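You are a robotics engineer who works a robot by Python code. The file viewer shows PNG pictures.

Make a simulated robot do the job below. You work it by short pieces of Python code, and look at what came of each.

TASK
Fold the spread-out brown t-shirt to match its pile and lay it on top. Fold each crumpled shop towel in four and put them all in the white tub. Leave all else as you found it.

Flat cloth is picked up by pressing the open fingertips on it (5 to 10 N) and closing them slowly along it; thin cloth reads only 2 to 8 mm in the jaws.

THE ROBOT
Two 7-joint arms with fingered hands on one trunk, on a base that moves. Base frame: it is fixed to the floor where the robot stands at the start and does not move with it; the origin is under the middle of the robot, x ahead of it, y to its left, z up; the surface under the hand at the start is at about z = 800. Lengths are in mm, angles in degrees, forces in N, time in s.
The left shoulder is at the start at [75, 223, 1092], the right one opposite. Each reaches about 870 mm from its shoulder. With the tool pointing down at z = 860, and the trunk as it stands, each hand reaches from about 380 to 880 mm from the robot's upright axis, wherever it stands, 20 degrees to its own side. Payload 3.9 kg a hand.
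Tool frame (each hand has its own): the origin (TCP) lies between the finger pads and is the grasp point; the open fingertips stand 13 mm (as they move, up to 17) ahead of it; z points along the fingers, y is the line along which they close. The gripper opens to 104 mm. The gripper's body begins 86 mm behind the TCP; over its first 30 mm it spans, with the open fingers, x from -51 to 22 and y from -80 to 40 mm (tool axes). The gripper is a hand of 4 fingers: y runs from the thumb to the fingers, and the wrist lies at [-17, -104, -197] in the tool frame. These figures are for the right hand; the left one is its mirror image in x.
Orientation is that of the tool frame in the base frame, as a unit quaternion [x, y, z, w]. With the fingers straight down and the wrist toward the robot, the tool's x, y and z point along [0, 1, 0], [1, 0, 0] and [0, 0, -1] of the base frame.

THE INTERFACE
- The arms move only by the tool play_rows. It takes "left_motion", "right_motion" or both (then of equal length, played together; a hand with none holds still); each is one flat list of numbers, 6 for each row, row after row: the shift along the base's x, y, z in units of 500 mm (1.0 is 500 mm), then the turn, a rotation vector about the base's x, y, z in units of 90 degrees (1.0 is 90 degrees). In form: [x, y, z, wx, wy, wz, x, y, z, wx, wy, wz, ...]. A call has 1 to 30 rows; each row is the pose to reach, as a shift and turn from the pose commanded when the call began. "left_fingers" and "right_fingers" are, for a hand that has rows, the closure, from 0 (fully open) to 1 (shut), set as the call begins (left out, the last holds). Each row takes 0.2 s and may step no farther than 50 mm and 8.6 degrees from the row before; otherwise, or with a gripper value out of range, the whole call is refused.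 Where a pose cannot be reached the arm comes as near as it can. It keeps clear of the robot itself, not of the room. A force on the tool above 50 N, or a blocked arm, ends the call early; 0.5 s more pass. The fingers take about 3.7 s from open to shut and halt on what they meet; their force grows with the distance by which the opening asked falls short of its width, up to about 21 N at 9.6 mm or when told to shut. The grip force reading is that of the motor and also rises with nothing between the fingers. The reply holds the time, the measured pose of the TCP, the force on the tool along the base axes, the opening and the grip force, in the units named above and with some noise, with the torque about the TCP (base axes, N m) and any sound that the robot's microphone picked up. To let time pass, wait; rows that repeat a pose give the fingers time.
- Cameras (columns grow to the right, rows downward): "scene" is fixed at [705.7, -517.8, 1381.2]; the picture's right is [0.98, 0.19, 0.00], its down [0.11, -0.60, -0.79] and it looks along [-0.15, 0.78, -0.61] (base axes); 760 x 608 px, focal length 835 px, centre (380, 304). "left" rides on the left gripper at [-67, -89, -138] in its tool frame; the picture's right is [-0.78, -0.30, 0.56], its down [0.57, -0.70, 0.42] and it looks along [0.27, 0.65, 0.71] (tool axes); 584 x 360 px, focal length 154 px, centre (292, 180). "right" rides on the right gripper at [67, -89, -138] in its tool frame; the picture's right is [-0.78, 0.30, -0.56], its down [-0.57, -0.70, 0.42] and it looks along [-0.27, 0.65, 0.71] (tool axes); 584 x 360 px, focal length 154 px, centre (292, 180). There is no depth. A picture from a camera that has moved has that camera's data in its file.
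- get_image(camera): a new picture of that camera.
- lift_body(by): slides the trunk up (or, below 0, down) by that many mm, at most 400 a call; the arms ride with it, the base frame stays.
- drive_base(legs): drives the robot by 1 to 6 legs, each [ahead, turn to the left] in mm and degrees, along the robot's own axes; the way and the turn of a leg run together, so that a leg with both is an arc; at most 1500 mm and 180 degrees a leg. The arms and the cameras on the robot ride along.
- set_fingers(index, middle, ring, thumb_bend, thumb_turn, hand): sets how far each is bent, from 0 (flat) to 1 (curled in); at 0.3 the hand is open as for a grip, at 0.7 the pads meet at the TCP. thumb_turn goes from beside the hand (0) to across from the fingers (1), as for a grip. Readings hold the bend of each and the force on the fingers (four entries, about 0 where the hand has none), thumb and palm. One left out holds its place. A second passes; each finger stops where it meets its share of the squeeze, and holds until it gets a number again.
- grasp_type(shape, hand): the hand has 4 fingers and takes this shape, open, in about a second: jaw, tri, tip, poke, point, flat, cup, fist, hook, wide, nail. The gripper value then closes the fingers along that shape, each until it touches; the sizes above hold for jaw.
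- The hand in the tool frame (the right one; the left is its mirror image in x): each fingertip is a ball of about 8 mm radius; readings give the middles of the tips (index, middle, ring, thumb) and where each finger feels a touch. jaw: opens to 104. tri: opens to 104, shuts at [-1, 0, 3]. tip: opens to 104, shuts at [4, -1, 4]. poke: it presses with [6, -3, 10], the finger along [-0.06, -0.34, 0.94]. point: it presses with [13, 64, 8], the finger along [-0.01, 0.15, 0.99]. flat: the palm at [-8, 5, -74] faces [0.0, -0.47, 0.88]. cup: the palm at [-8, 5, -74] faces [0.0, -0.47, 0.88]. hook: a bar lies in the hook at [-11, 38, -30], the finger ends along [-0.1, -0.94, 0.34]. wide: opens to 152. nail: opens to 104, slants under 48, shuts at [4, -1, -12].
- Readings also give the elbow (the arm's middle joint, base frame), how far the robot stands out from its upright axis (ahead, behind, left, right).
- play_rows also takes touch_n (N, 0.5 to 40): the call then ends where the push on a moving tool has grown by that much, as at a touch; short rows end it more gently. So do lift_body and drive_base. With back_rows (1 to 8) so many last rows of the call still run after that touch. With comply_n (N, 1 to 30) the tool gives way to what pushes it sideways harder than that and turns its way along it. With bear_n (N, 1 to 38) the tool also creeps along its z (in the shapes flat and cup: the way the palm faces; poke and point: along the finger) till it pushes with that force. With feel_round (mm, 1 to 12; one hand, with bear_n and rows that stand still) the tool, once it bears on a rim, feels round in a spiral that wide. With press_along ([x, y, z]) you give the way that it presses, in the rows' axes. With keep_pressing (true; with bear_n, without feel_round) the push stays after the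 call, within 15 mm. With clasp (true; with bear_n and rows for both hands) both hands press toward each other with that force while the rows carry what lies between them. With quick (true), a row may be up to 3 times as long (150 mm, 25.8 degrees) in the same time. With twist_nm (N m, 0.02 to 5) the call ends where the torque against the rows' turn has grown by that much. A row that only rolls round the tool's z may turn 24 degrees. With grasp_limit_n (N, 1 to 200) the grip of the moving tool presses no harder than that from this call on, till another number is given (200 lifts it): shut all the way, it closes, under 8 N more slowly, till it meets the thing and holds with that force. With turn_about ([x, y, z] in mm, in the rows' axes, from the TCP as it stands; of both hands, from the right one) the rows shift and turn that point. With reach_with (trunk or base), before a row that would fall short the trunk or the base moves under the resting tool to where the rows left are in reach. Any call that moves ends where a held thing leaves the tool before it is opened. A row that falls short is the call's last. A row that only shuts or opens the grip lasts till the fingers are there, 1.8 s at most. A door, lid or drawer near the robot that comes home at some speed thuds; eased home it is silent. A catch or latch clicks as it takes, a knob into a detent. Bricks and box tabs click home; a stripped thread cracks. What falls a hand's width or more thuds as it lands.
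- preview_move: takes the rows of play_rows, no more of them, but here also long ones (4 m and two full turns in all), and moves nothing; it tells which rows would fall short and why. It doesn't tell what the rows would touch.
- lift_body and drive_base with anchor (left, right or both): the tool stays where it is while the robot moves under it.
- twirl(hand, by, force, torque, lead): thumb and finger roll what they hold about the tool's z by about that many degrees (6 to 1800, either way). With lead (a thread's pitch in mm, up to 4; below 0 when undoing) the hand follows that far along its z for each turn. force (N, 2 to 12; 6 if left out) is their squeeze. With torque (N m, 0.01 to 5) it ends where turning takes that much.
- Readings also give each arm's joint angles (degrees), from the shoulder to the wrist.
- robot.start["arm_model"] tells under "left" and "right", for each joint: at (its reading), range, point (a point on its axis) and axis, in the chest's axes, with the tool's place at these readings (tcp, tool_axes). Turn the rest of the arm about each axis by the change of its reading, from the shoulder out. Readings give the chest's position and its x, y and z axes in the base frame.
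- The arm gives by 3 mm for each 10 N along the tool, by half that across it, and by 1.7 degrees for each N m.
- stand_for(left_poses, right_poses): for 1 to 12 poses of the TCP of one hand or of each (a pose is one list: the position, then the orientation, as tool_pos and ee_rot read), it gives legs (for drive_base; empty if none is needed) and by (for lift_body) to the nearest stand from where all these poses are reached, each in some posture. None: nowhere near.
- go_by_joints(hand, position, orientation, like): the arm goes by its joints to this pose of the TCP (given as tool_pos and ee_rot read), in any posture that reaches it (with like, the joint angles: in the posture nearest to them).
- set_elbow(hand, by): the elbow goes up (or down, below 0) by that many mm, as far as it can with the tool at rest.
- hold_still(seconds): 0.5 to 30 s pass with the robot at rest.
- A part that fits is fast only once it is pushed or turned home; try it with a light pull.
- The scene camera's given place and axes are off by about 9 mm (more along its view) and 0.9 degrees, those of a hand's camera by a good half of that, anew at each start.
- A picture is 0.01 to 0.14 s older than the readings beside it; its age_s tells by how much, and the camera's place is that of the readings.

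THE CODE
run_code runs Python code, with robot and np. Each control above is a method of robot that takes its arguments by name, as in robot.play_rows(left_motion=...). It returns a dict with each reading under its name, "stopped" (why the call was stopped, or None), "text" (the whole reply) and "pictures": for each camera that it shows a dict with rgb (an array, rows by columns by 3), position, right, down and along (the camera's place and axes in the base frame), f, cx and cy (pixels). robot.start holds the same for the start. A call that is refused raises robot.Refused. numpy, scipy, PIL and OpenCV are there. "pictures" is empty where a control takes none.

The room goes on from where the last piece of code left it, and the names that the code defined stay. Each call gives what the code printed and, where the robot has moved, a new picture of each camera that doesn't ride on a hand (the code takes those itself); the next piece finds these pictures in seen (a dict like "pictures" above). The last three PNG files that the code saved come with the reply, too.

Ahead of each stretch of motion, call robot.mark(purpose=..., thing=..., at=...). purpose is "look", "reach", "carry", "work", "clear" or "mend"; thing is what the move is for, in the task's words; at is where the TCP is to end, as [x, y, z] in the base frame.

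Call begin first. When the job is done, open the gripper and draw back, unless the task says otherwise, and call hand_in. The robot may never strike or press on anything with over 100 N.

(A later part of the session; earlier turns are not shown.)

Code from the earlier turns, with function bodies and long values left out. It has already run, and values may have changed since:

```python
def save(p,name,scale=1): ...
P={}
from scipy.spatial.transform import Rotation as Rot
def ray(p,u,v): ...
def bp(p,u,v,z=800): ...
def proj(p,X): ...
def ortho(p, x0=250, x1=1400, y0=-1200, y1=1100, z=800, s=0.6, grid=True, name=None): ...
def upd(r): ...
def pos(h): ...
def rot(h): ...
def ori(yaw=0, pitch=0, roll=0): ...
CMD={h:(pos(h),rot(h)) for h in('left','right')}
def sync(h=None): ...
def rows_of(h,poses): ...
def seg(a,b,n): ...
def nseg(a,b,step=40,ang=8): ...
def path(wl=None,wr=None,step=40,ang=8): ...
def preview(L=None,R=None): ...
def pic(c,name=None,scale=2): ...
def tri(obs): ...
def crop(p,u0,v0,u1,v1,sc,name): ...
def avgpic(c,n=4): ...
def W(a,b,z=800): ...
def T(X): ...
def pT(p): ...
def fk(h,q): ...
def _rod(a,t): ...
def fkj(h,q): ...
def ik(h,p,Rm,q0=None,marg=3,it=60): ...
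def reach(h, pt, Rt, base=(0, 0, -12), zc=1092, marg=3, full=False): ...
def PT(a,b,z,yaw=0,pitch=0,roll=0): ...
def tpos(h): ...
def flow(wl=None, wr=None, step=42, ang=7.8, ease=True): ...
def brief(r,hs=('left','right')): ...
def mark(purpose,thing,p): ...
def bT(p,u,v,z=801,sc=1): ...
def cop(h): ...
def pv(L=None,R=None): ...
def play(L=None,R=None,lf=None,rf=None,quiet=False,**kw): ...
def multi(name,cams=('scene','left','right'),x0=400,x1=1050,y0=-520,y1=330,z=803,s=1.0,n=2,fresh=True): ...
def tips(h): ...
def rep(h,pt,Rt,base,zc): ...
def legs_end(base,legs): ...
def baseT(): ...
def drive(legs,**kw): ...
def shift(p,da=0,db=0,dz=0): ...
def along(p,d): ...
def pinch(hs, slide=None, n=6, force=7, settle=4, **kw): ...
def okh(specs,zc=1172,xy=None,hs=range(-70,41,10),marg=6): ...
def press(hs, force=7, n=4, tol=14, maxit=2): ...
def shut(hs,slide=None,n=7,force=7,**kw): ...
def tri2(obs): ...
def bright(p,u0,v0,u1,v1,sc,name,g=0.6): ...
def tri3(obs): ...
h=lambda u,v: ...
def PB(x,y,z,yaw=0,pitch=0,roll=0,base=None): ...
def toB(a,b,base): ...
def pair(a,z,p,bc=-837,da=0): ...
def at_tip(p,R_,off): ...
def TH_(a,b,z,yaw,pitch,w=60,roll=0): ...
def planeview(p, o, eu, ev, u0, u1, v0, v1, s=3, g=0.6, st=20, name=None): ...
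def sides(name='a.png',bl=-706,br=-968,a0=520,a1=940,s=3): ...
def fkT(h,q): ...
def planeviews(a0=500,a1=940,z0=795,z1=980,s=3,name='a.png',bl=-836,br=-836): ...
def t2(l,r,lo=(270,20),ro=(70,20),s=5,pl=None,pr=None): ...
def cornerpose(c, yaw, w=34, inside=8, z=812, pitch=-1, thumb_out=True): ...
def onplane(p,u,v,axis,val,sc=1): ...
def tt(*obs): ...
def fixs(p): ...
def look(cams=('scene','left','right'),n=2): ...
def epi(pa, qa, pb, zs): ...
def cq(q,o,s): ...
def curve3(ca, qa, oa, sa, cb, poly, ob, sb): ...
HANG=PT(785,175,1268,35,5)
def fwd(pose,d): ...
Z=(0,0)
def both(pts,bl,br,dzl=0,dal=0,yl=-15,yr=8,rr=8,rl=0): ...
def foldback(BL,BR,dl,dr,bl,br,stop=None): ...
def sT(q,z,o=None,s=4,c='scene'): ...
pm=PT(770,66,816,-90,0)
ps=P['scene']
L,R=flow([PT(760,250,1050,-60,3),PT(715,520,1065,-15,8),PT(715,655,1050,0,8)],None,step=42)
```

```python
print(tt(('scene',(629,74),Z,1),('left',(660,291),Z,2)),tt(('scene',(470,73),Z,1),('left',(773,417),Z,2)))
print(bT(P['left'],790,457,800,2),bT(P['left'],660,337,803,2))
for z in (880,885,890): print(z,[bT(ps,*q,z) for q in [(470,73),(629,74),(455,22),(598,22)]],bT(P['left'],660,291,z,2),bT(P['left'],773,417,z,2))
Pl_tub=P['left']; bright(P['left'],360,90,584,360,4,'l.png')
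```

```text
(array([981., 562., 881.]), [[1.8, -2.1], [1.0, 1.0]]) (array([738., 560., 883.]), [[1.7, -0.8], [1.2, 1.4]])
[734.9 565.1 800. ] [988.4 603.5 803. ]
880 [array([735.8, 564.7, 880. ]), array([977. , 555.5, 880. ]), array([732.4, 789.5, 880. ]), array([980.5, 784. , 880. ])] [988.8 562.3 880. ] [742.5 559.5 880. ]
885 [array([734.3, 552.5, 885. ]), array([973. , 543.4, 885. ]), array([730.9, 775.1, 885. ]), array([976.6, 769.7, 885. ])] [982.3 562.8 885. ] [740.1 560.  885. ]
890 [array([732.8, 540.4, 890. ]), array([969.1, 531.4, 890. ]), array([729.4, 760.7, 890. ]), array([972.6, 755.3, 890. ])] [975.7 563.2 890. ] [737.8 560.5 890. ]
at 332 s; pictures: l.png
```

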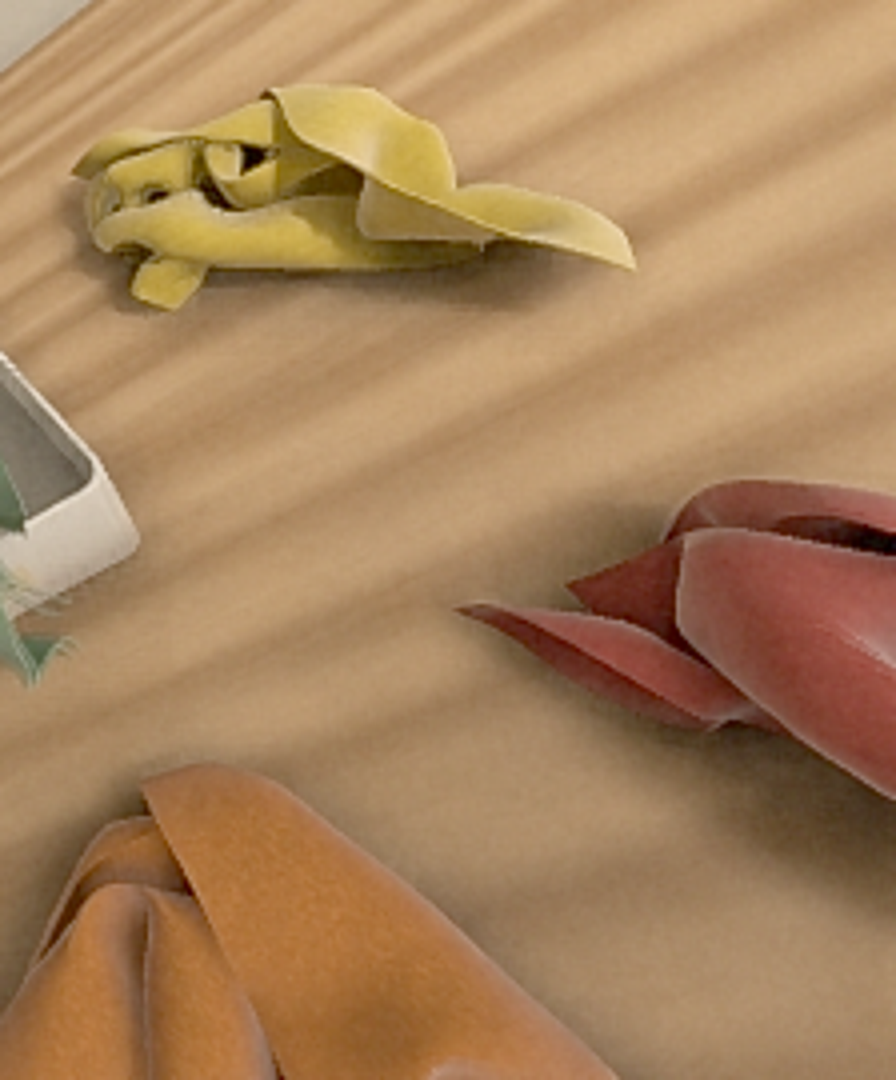

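```python
def tubpath(zend,b=672,aend=922):
    return [PT(702,b,1005,0,8),PT(760,b,972,0,8),PT(830,b,925,0,8),PT(888,b,max(872,zend+25),0,8),PT(aend,b,zend+12,0,8)]
L,R=flow(tubpath(825),None,step=26)
if pv(L,None):
    play(L,None)
    look(n=2); save(P['left'],'l.png',2); bright(P['scene'],430,0,660,140,4,'a.png')
```

```text
every row is in reach
t=336.4 stopped=None
  left: T=[921.4 672.2 837.2] F=[0.0, -0.3, 0.0] w=0.0 gf=21.3 ff=[0.0, 0.0, 0.1, 0.1, 0.1, 0.1] elbowT=[ 494.  647. 1203.]
at 337 s; pictures: scene, l.png, a.png
```

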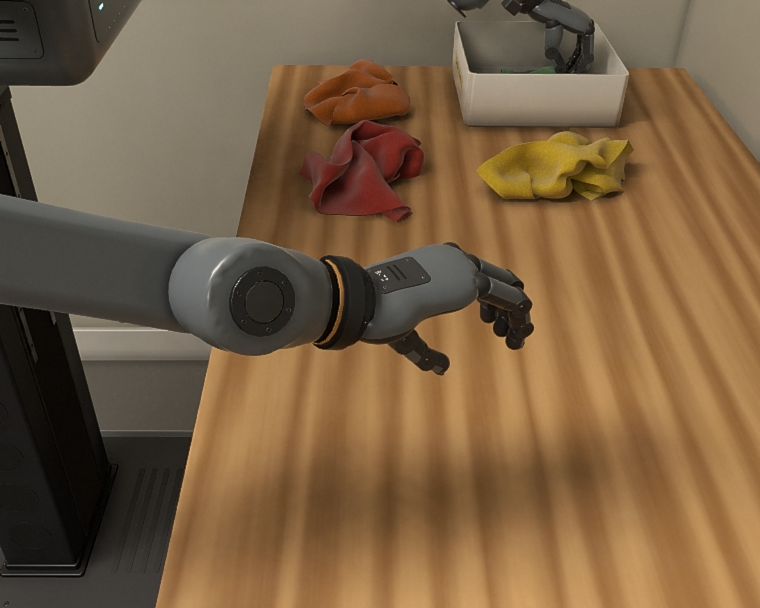

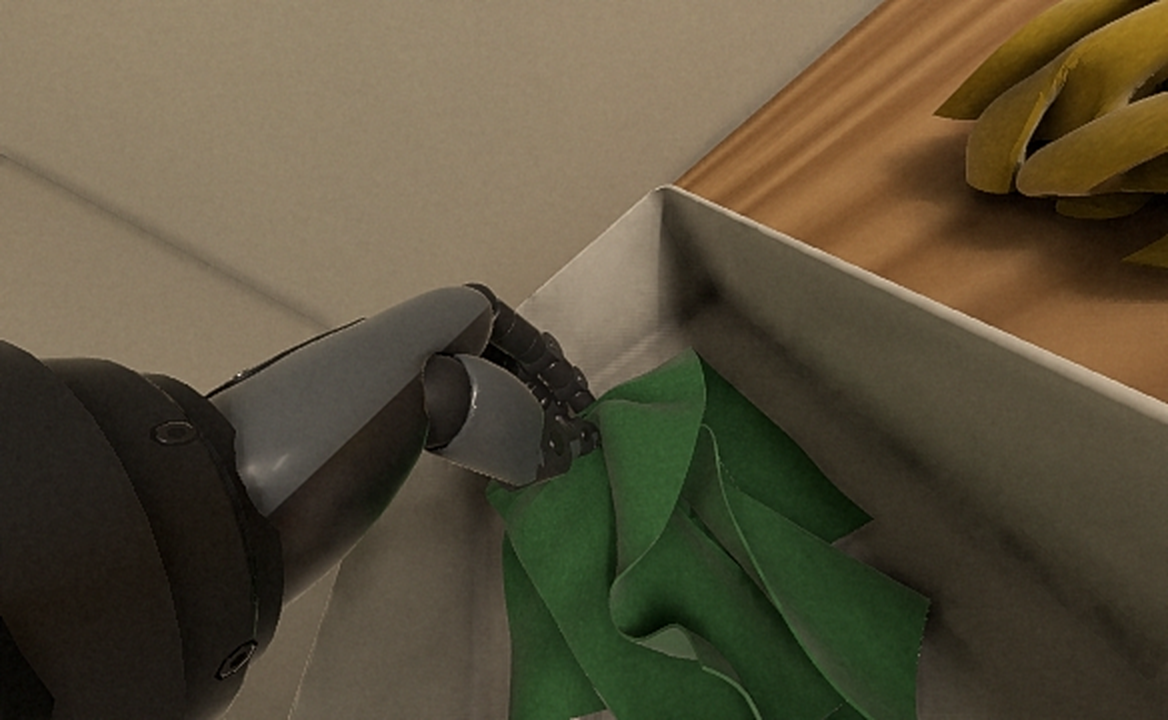

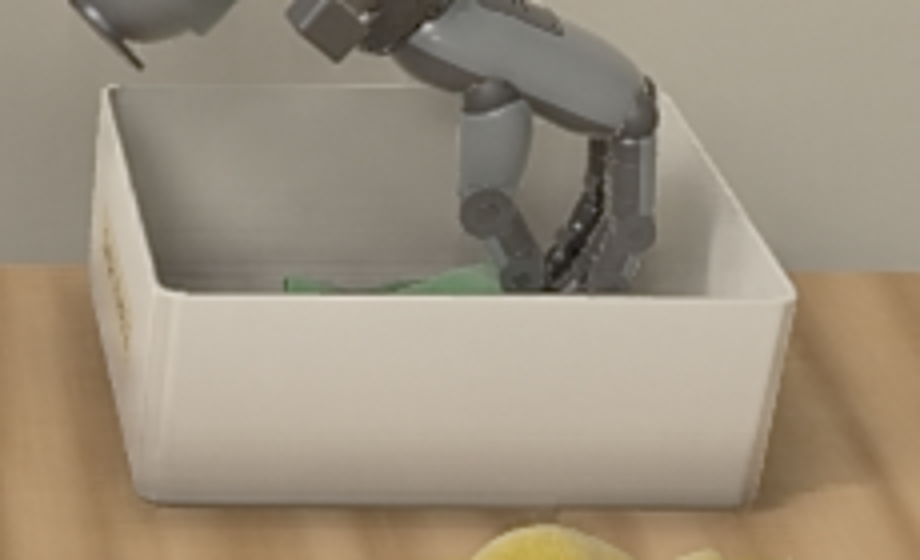

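```python
look(('left',),4); bright(P['left'],220,140,500,360,4,'l.png')
im=ortho(pT(P['left']),x0=720,x1=1000,y0=540,y1=810,z=808,s=3,name='a.png')
```

```text
at 337 s; pictures: l.png, a.png
```

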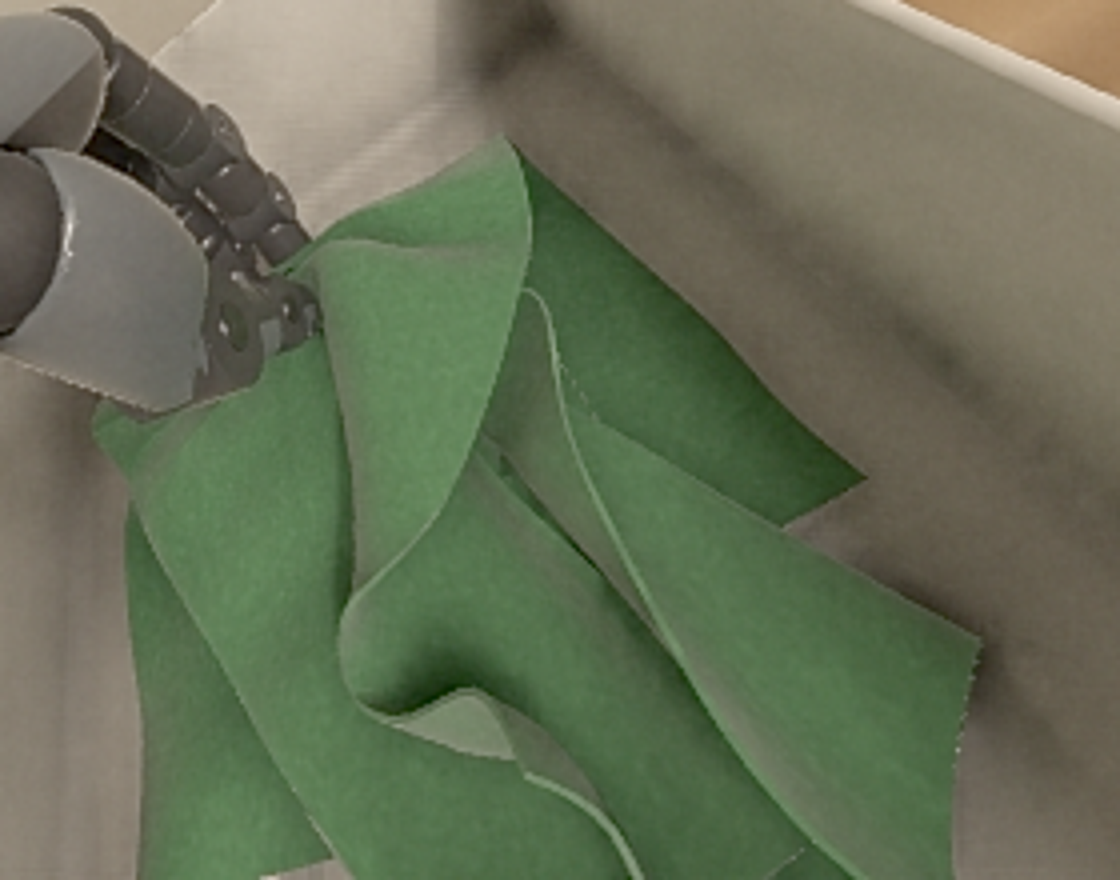

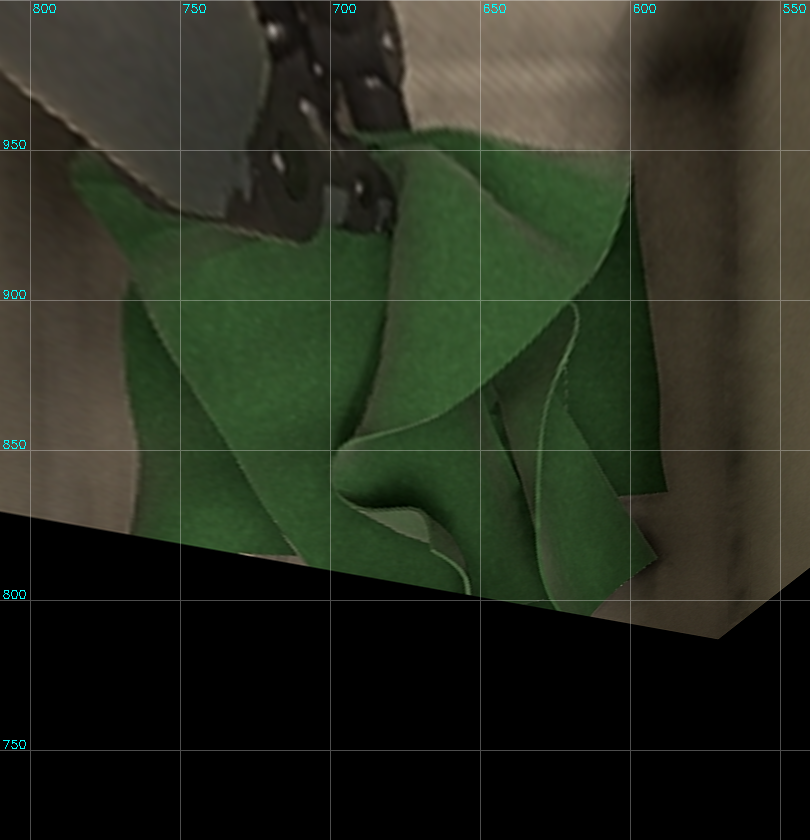

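```python
mark('mend','green shop towel',PT(770,130,1200,0,15))
L,R=flow([PT(890,672,930,0,10),PT(830,640,1130,0,15),PT(780,380,1215,0,15),PT(770,130,1205,0,15)],[PT(660,-130,942,26,31),PT(660,-115,945,30,36),PT(660,-90,948,40,46),PT(660,-70,950,50,55)],step=42)
if pv(L,R):
    play(L,R); robot.hold_still(seconds=0.5)
    look(n=2); bright(P['scene'],400,0,720,320,3,'a.png'); bright(P['right'],150,30,380,260,5,'r.png')
```

```text
every row is in reach
t=342.0 stopped=None
  left: T=[ 770.1  129.7 1205.3] F=[-0.2, 0.1, -0.5] w=0.0 gf=20.7 ff=[0.1, 0.0, 0.1, 0.1, 0.1, 0.0] elbowT=[ 509.  474. 1439.]
  right: T=[659.6 -70.1 949.7] F=[-1.3, -0.9, 1.5] w=40.8 gf=0.0 ff=[0.0, 0.0, 0.0, 0.0, 0.0, 0.1] elbowT=[ 242. -280. 1173.]
at 344 s; pictures: scene, a.png, r.png
```

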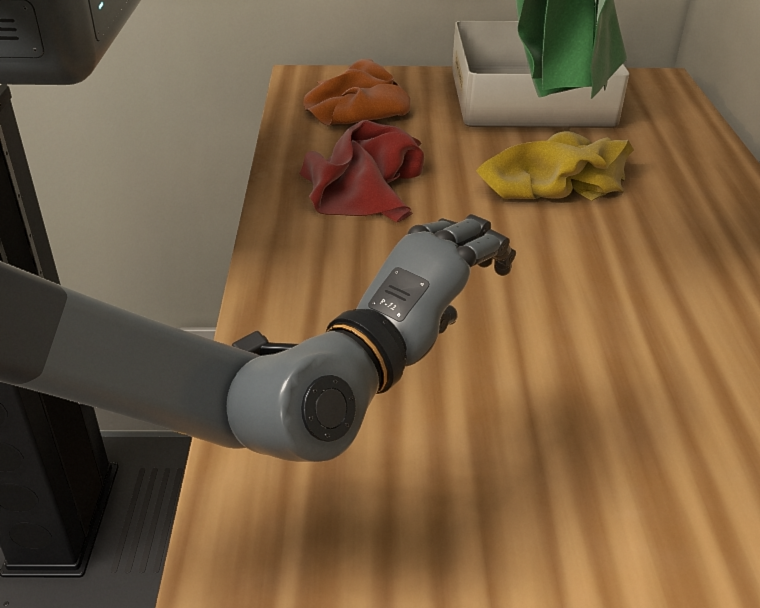

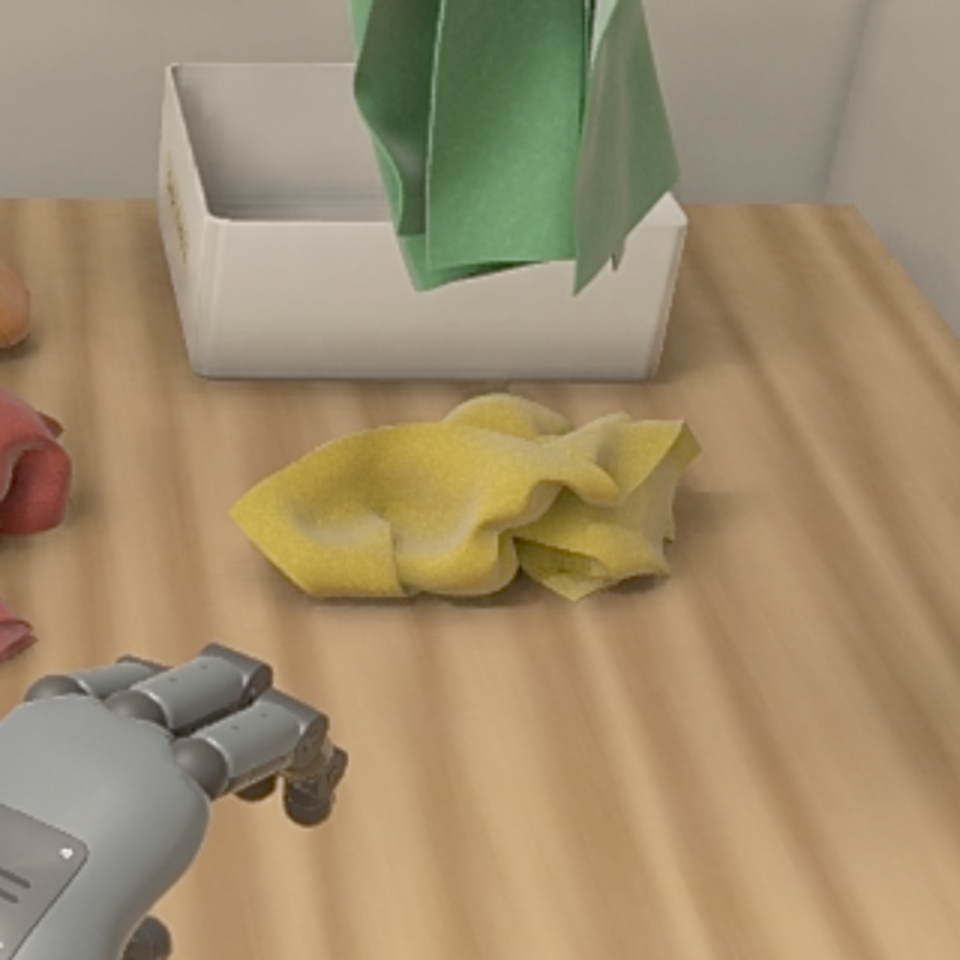

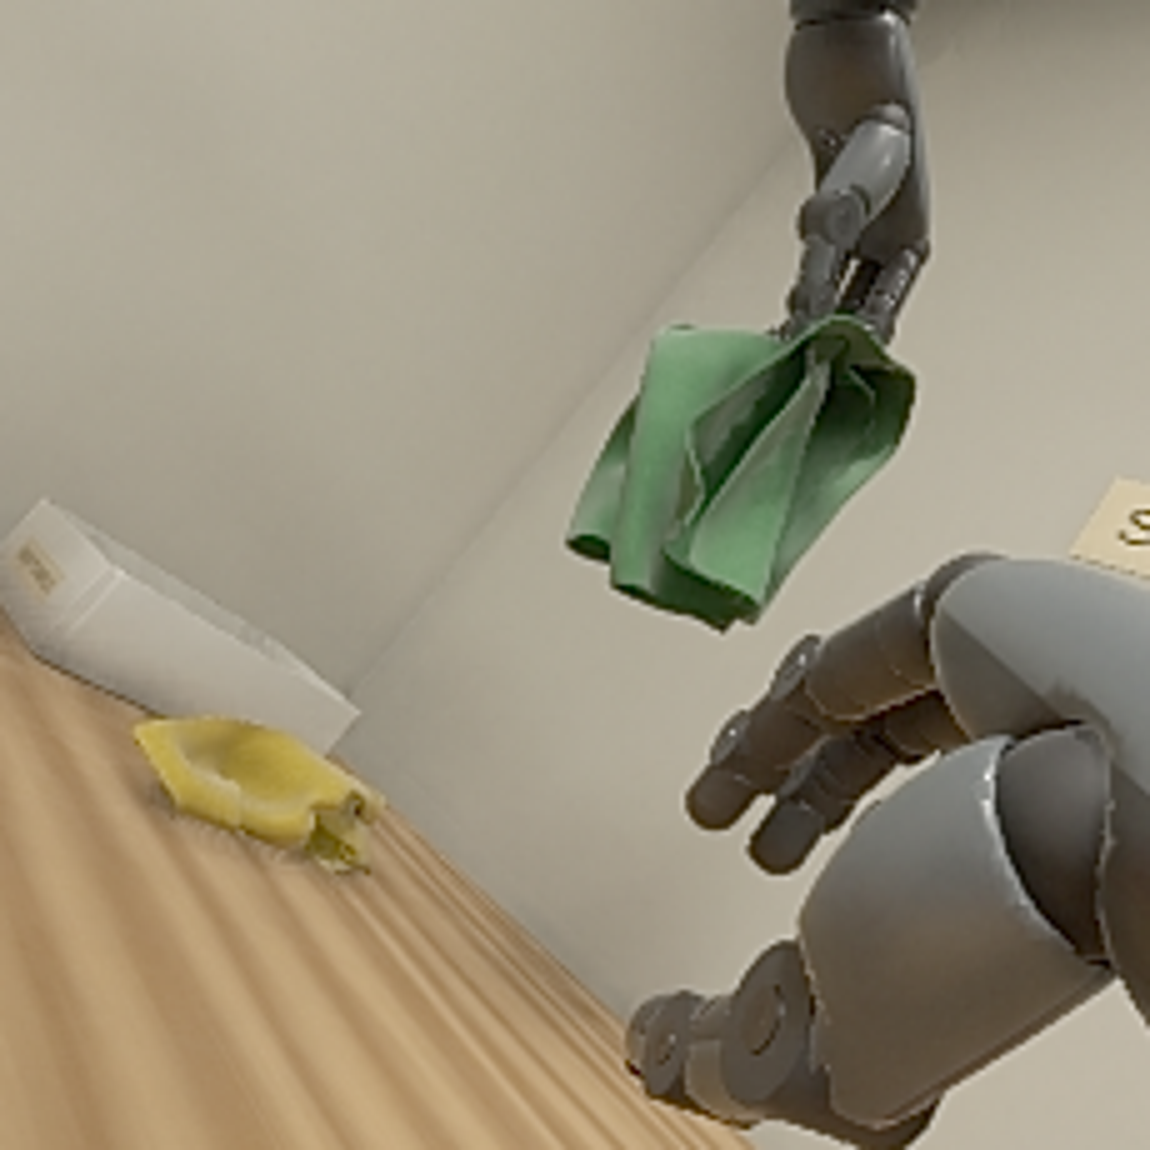

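```python
def wd(h,pose,base,zc):
    s=1 if h=='left' else -1
    wr=T(np.asarray(pose[0])+pose[1].apply([17*s,-104,-197])); v=Rot.from_euler('z',base[2],degrees=True).apply([75,223*s,0])
    return int(np.linalg.norm(wr-np.array([base[0]+v[0],base[1]+v[1],zc])))
specs=[('left',PT(908,728,835,-90,-10)),('right',PT(808,728,835,90,10)),('left',PT(908,520,1000,-90,0)),('right',PT(808,520,1000,90,0)),
 ('left',PT(810,280,812,-90,0)),('right',PT(710,280,812,90,0)),('left',PT(920,420,925,-15,14)),('right',PT(920,145,925,8,14)),('left',PT(690,420,1150,-15,14)),('right',PT(690,145,1150,8,14))]
for base in [(215,430,0),(215,480,0),(215,530,0)]:
    for zc in (1222,1150): print(base,zc,[wd(h,p,base,zc) for h,p in specs])
print('here',[wd(h,p,baseT(),1222) for h,p in [('left',PT(820,66,812,-90,0)),('right',PT(720,66,812,90,0)),('left',PT(770,66,812,-90,0)),('left',PT(891,-550+1025,812,-20,0)),('left',HANG)]])
```

```text
(215, 430, 0) 1222 [674, 691, 636, 574, 637, 487, 538, 512, 329, 289]
(215, 430, 0) 1150 [659, 673, 637, 576, 616, 460, 525, 498, 356, 320]
(215, 480, 0) 1222 [665, 665, 640, 558, 659, 492, 556, 524, 359, 310]
(215, 480, 0) 1150 [650, 646, 641, 560, 640, 466, 544, 511, 384, 339]
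(215, 530, 0) 1222 [660, 641, 648, 546, 685, 503, 579, 540, 392, 337]
(215, 530, 0) 1150 [644, 621, 649, 548, 666, 477, 567, 527, 415, 364]
here [666, 514, 624, 571, 573]
at 344 s; pictures: none, as the robot has not moved
```

```python
look(n=4); bright(P['scene'],505,0,640,110,8,'a.png'); bright(P['right'],255,85,345,165,11,'r.png'); bright(P['left'],230,130,480,360,4,'l.png')
```

```text
at 344 s; pictures: a.png, r.png, l.png
```

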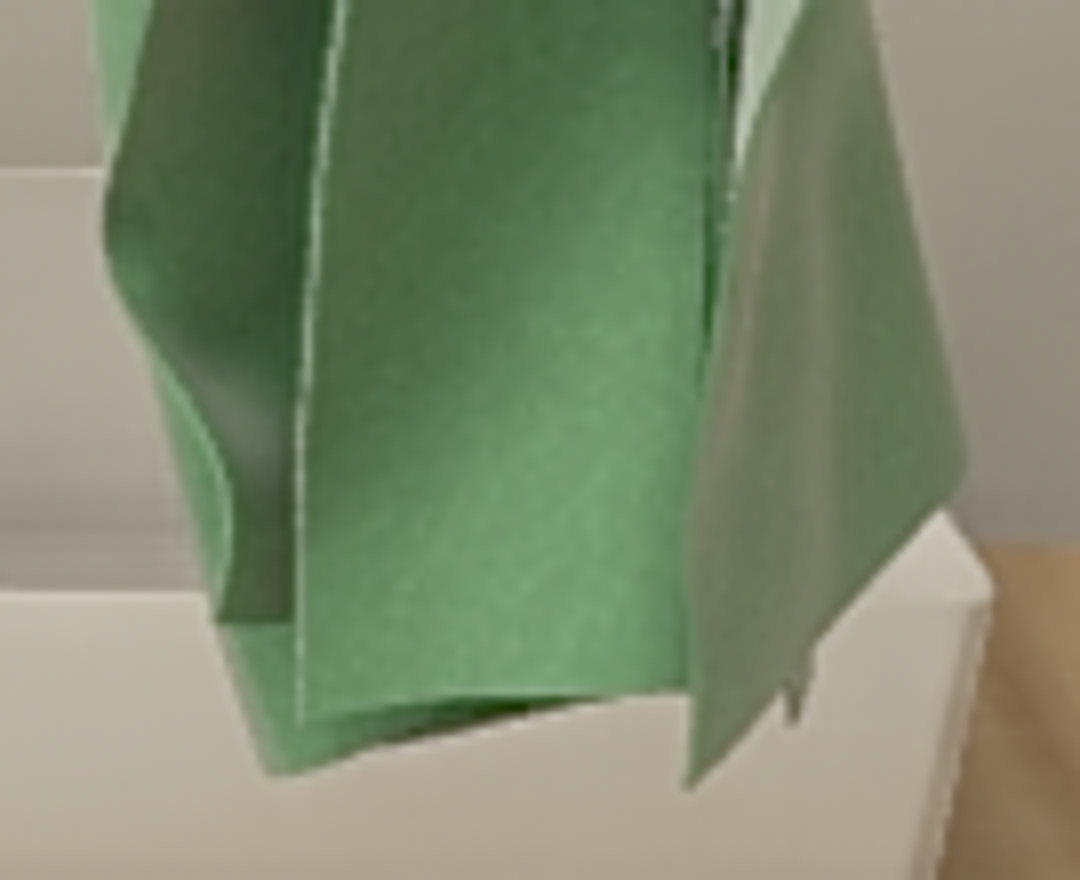

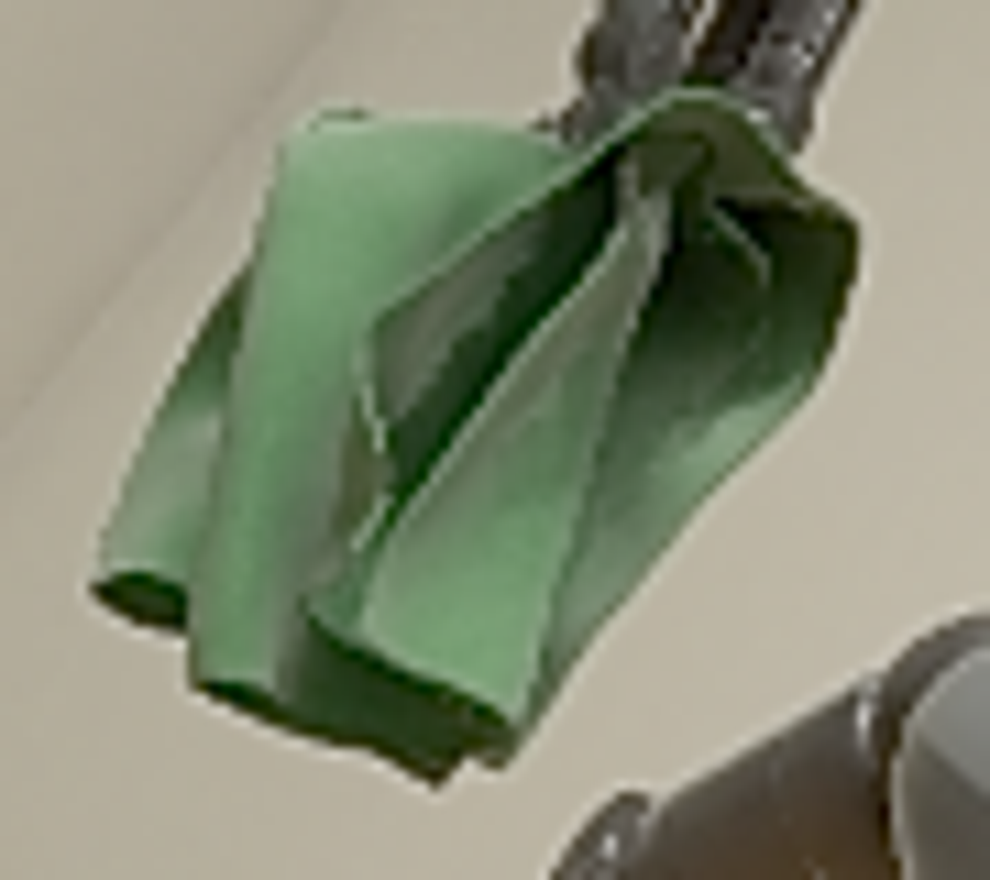

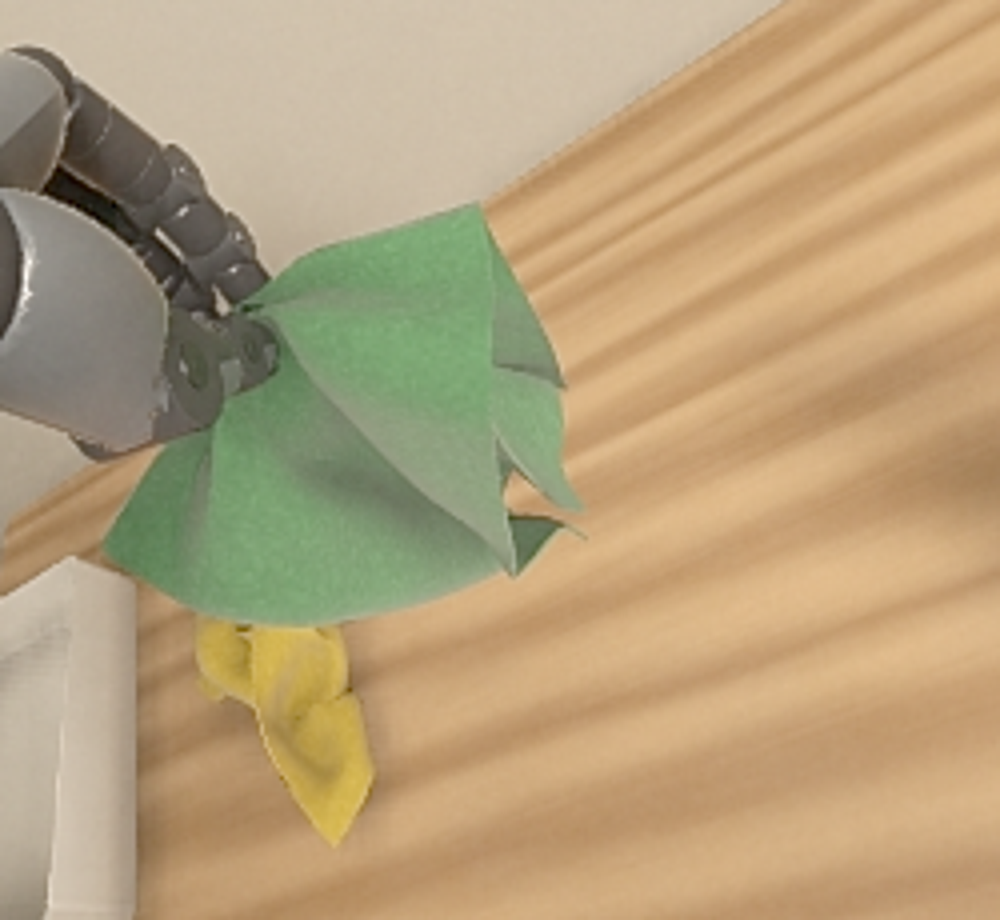

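```python
so,ro,lo=(505,0),(255,85),(230,130)
for nm,s_,r_ in (('Q',(302,722),(358,630)),('P',(215,622),(305,600))):
    print(nm,tt(('scene',s_,so,8),('right',r_,ro,11)))
    for l_ in ((583,511),(587,540)): print('  ',l_,tt(('scene',s_,so,8),('right',r_,ro,11),('left',l_,lo,4)))
print('far',tt(('scene',(688,790),so,8),('right',(500,770),ro,11)),tt(('scene',(688,790),so,8),('left',(566,387),lo,4)))
print('Q edge end',curve3('scene',(680,692),so,8,'right',[(358,630),(450,685),(520,725)],ro,11))
```

```text
Q (array([ 745.,   85., 1060.]), [[0.4, 0.5], [-0.1, -0.3]])
   (583, 511) (array([ 747.,   90., 1060.]), [[2.3, -1.8], [-1.1, -0.2], [1.7, 0.0]])
   (587, 540) (array([ 745.,   91., 1059.]), [[-1.1, -1.3], [-2.4, -0.7], [1.1, -4.6]])
P (array([ 739.,  100., 1063.]), [[3.0, 3.3], [-0.5, -1.9]])
   (583, 511) (array([ 741.,   95., 1064.]), [[5.6, 4.1], [1.8, -1.4], [-0.2, 5.5]])
   (587, 540) (array([ 738.,   97., 1063.]), [[2.5, 4.6], [0.4, -1.9], [-1.0, 0.9]])
far (array([ 786.,   66., 1060.]), [[0.2, 0.3], [-0.0, -0.2]]) (array([ 790.,   72., 1058.]), [[2.4, -1.2], [1.0, 1.4]])
Q edge end (np.float64(0.0), array([ 784.,   70., 1070.]), array([510., 719.]))
at 344 s; pictures: none, as the robot has not moved
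```

```python
g0=PT(800,82,1068,-42,0,80); pre=fwd(g0,-62)
mark('reach','green shop towel corner',g0)
L,R=flow(None,[pre],step=38,ang=8.3)
if pv(None,R+seg(pre,g0,3)):
    play(None,R,rf=0.71)
    look(n=2); bright(P['right'],170,90,390,310,5,'r.png'); bright(P['left'],300,130,520,330,5,'l.png'); bright(P['scene'],480,0,660,130,5,'a.png')
```

```text
every row is in reach
t=347.4 stopped=None
  right: T=[ 759.2   35.4 1079.3] F=[-0.8, -0.1, -0.5] w=31.4 gf=0.1 ff=[0.1, 0.0, 0.0, 0.0, 0.0, 0.0] elbowT=[245.   9. 935.]
at 348 s; pictures: scene, r.png, l.png, a.png
```

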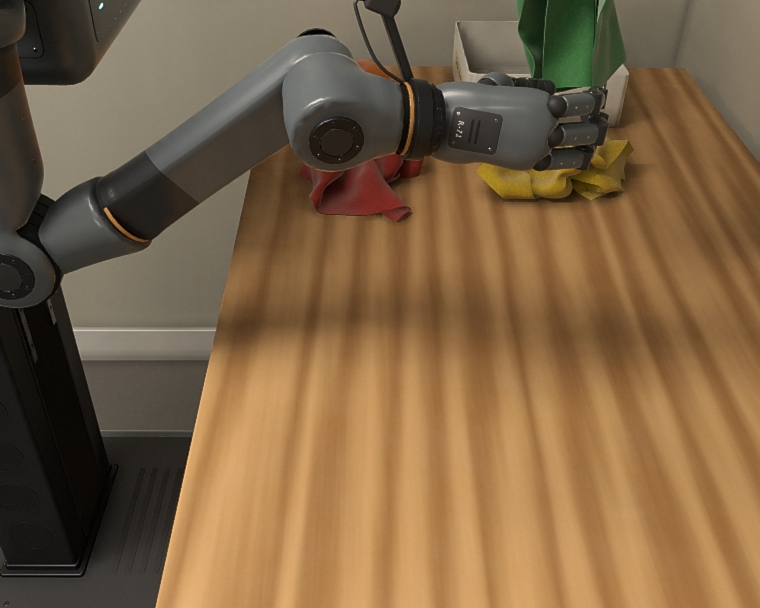

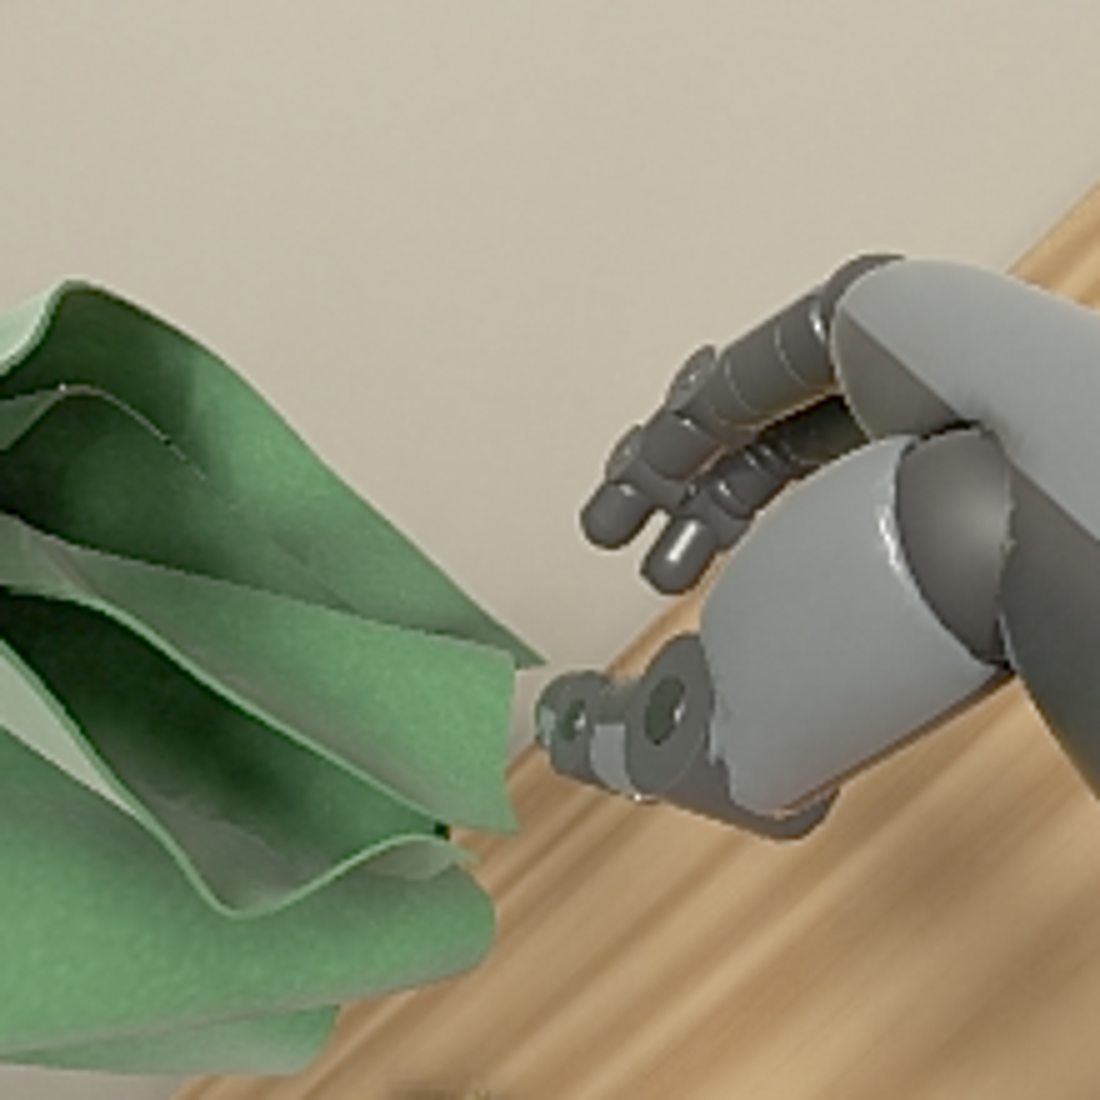

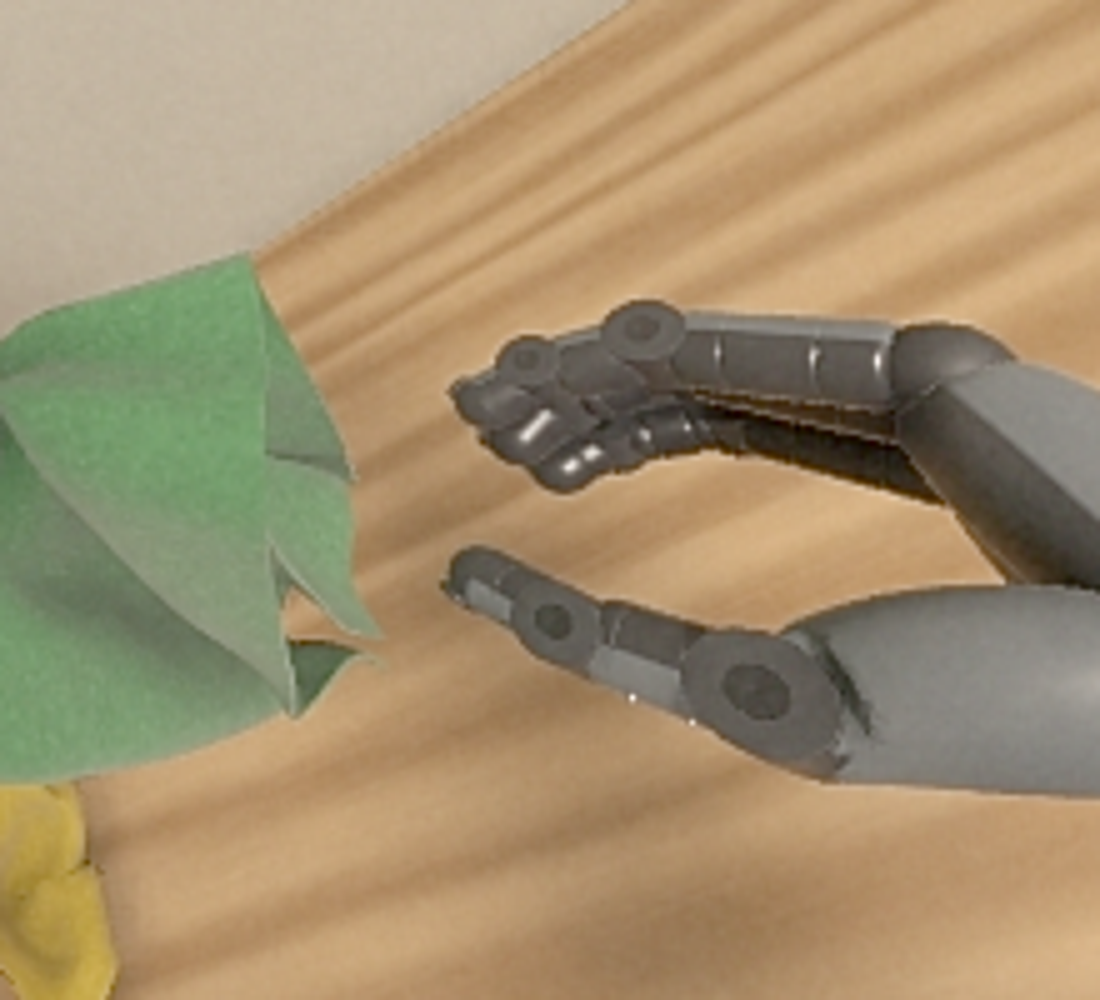

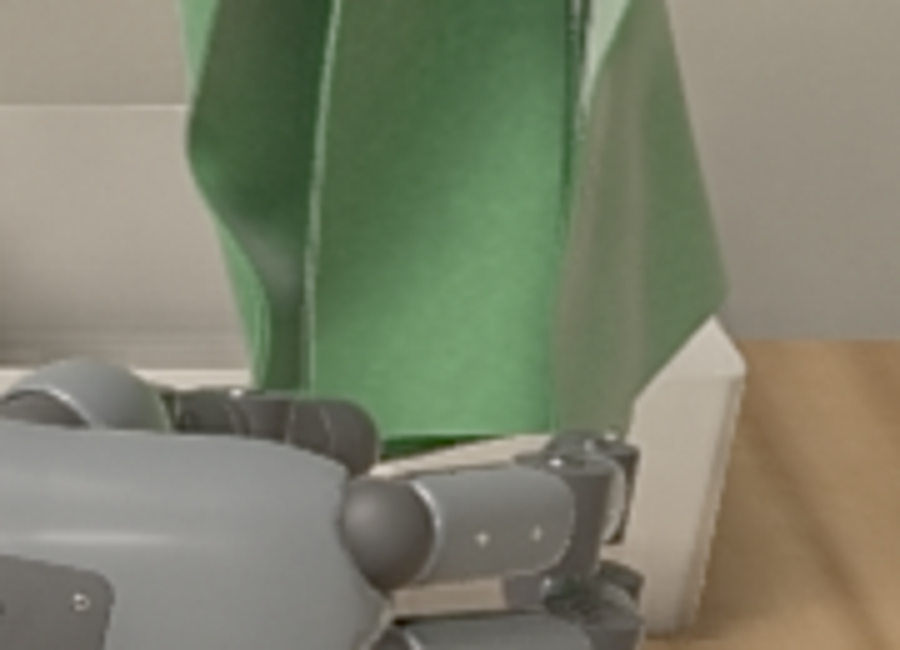

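```python
ro,lo=(170,90),(300,130)
print(tt(('right',(545,663),ro,5),('left',(356,483),lo,5)), np.round(T(bp(P['right'],*cq((545,663),ro,5),1059))))
g1=PT(809,79,1070,-42,0,82)
L,R=flow(None,[shift(g1,-30,-33,2),g1],step=18)
if pv(None,R):
    play(None,R)
    look(n=2); bright(P['right'],220,130,380,290,6,'r.png'); bright(P['left'],310,160,470,310,6,'l.png')
```

```text
(array([ 793.,   71., 1061.]), [[-0.5, 1.2], [0.5, -0.9]]) [ 797.   71. 1059.]
every row is in reach
t=349.1 stopped=None
  right: T=[ 809.2   78.2 1070.3] F=[-1.2, 0.1, -0.3] w=31.4 gf=0.0 ff=[0.0, 0.1, 0.1, 0.0, 0.0, 0.0] elbowT=[284. -14. 936.]
at 350 s; pictures: scene, r.png, l.png
```

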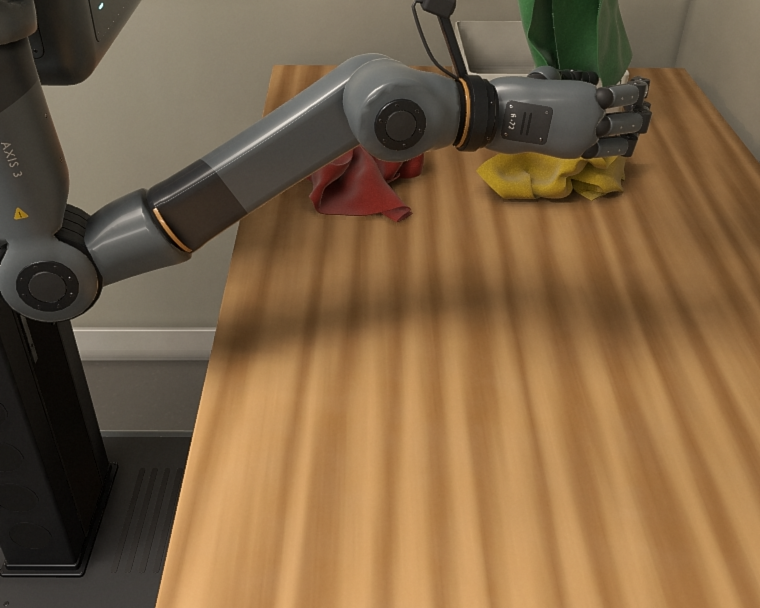

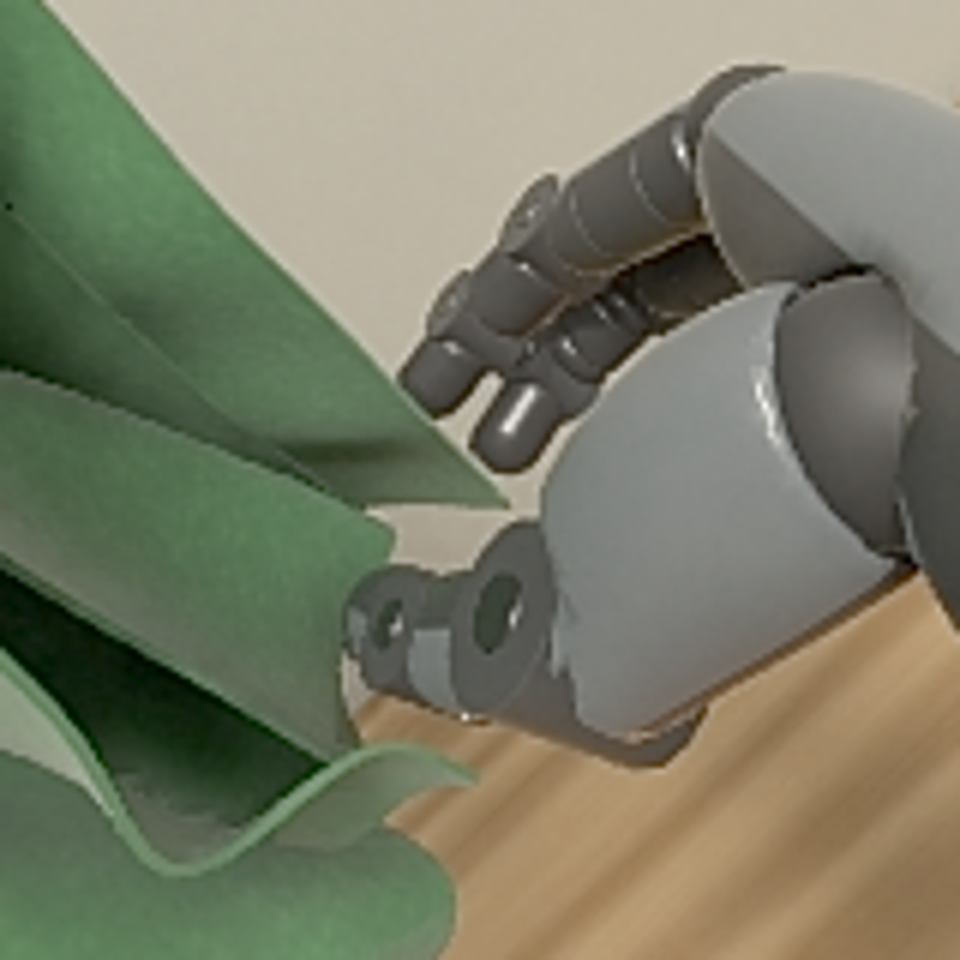

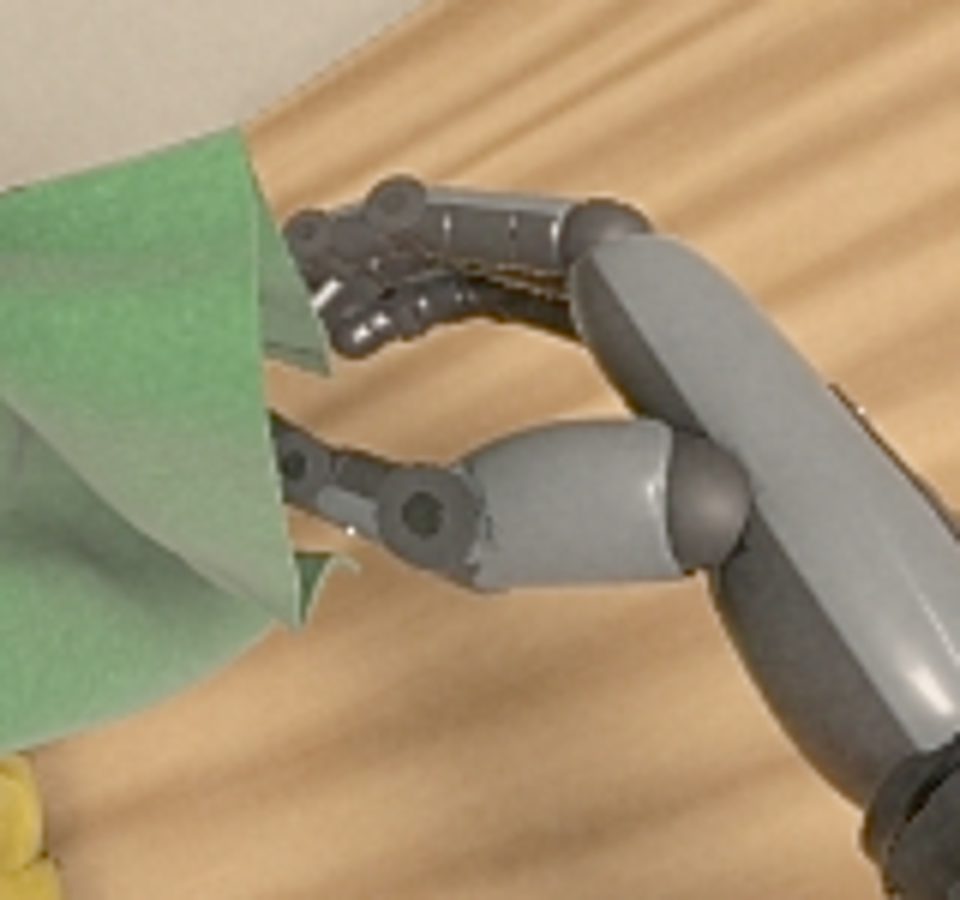

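```python
e=shift(fwd(along(CMD['right'],3),5),0,0,6)
play(None,seg(CMD['right'],e,2)+[e]*6,rf=1)
look(('right',),1); bright(P['right'],220,130,380,290,6,'a.png')
HANGR=PT(785,200,1270,-30,5,10)
VIEWL=PT(670,440,1010,-50,55)
mark('mend','green shop towel',HANGR)
wl=[PT(770,150,1215,0,15),PT(745,300,1230,-10,25),PT(700,430,1130,-35,42),VIEWL]
wr=[shift(e,0,-10,10),PT(800,60,1130,-38,2,55),PT(790,130,1225,-33,4,28),HANGR]
L,R=flow(wl,wr,step=36)
L=[CMD['left']]*3+L; R=[CMD['right']]*3+R
if pv(L,R):
    r=play(L,R,lf=0.65)
    robot.hold_still(seconds=0.7)
    look(n=2); save(P['left'],'l.png',2)
```

```text
t=351.6 stopped=None
  right: T=[ 814.9   80.2 1075.1] F=[-1.1, -0.2, -0.2] w=0.0 gf=21.7 ff=[0.0, 0.0, 0.0, 0.0, 0.1, 0.1] elbowT=[293. -28. 938.]
left hand would fall short: row 13, 14, 15, 16, 17, 18 (row 13: the arm would meet the robot's body; short by 33.0 mm and 5.0 degrees; another posture of the arm reaches the last pose; with reach_with the robot looks for a place from which the rows are in reach)
at 352 s; pictures: scene, a.png
```

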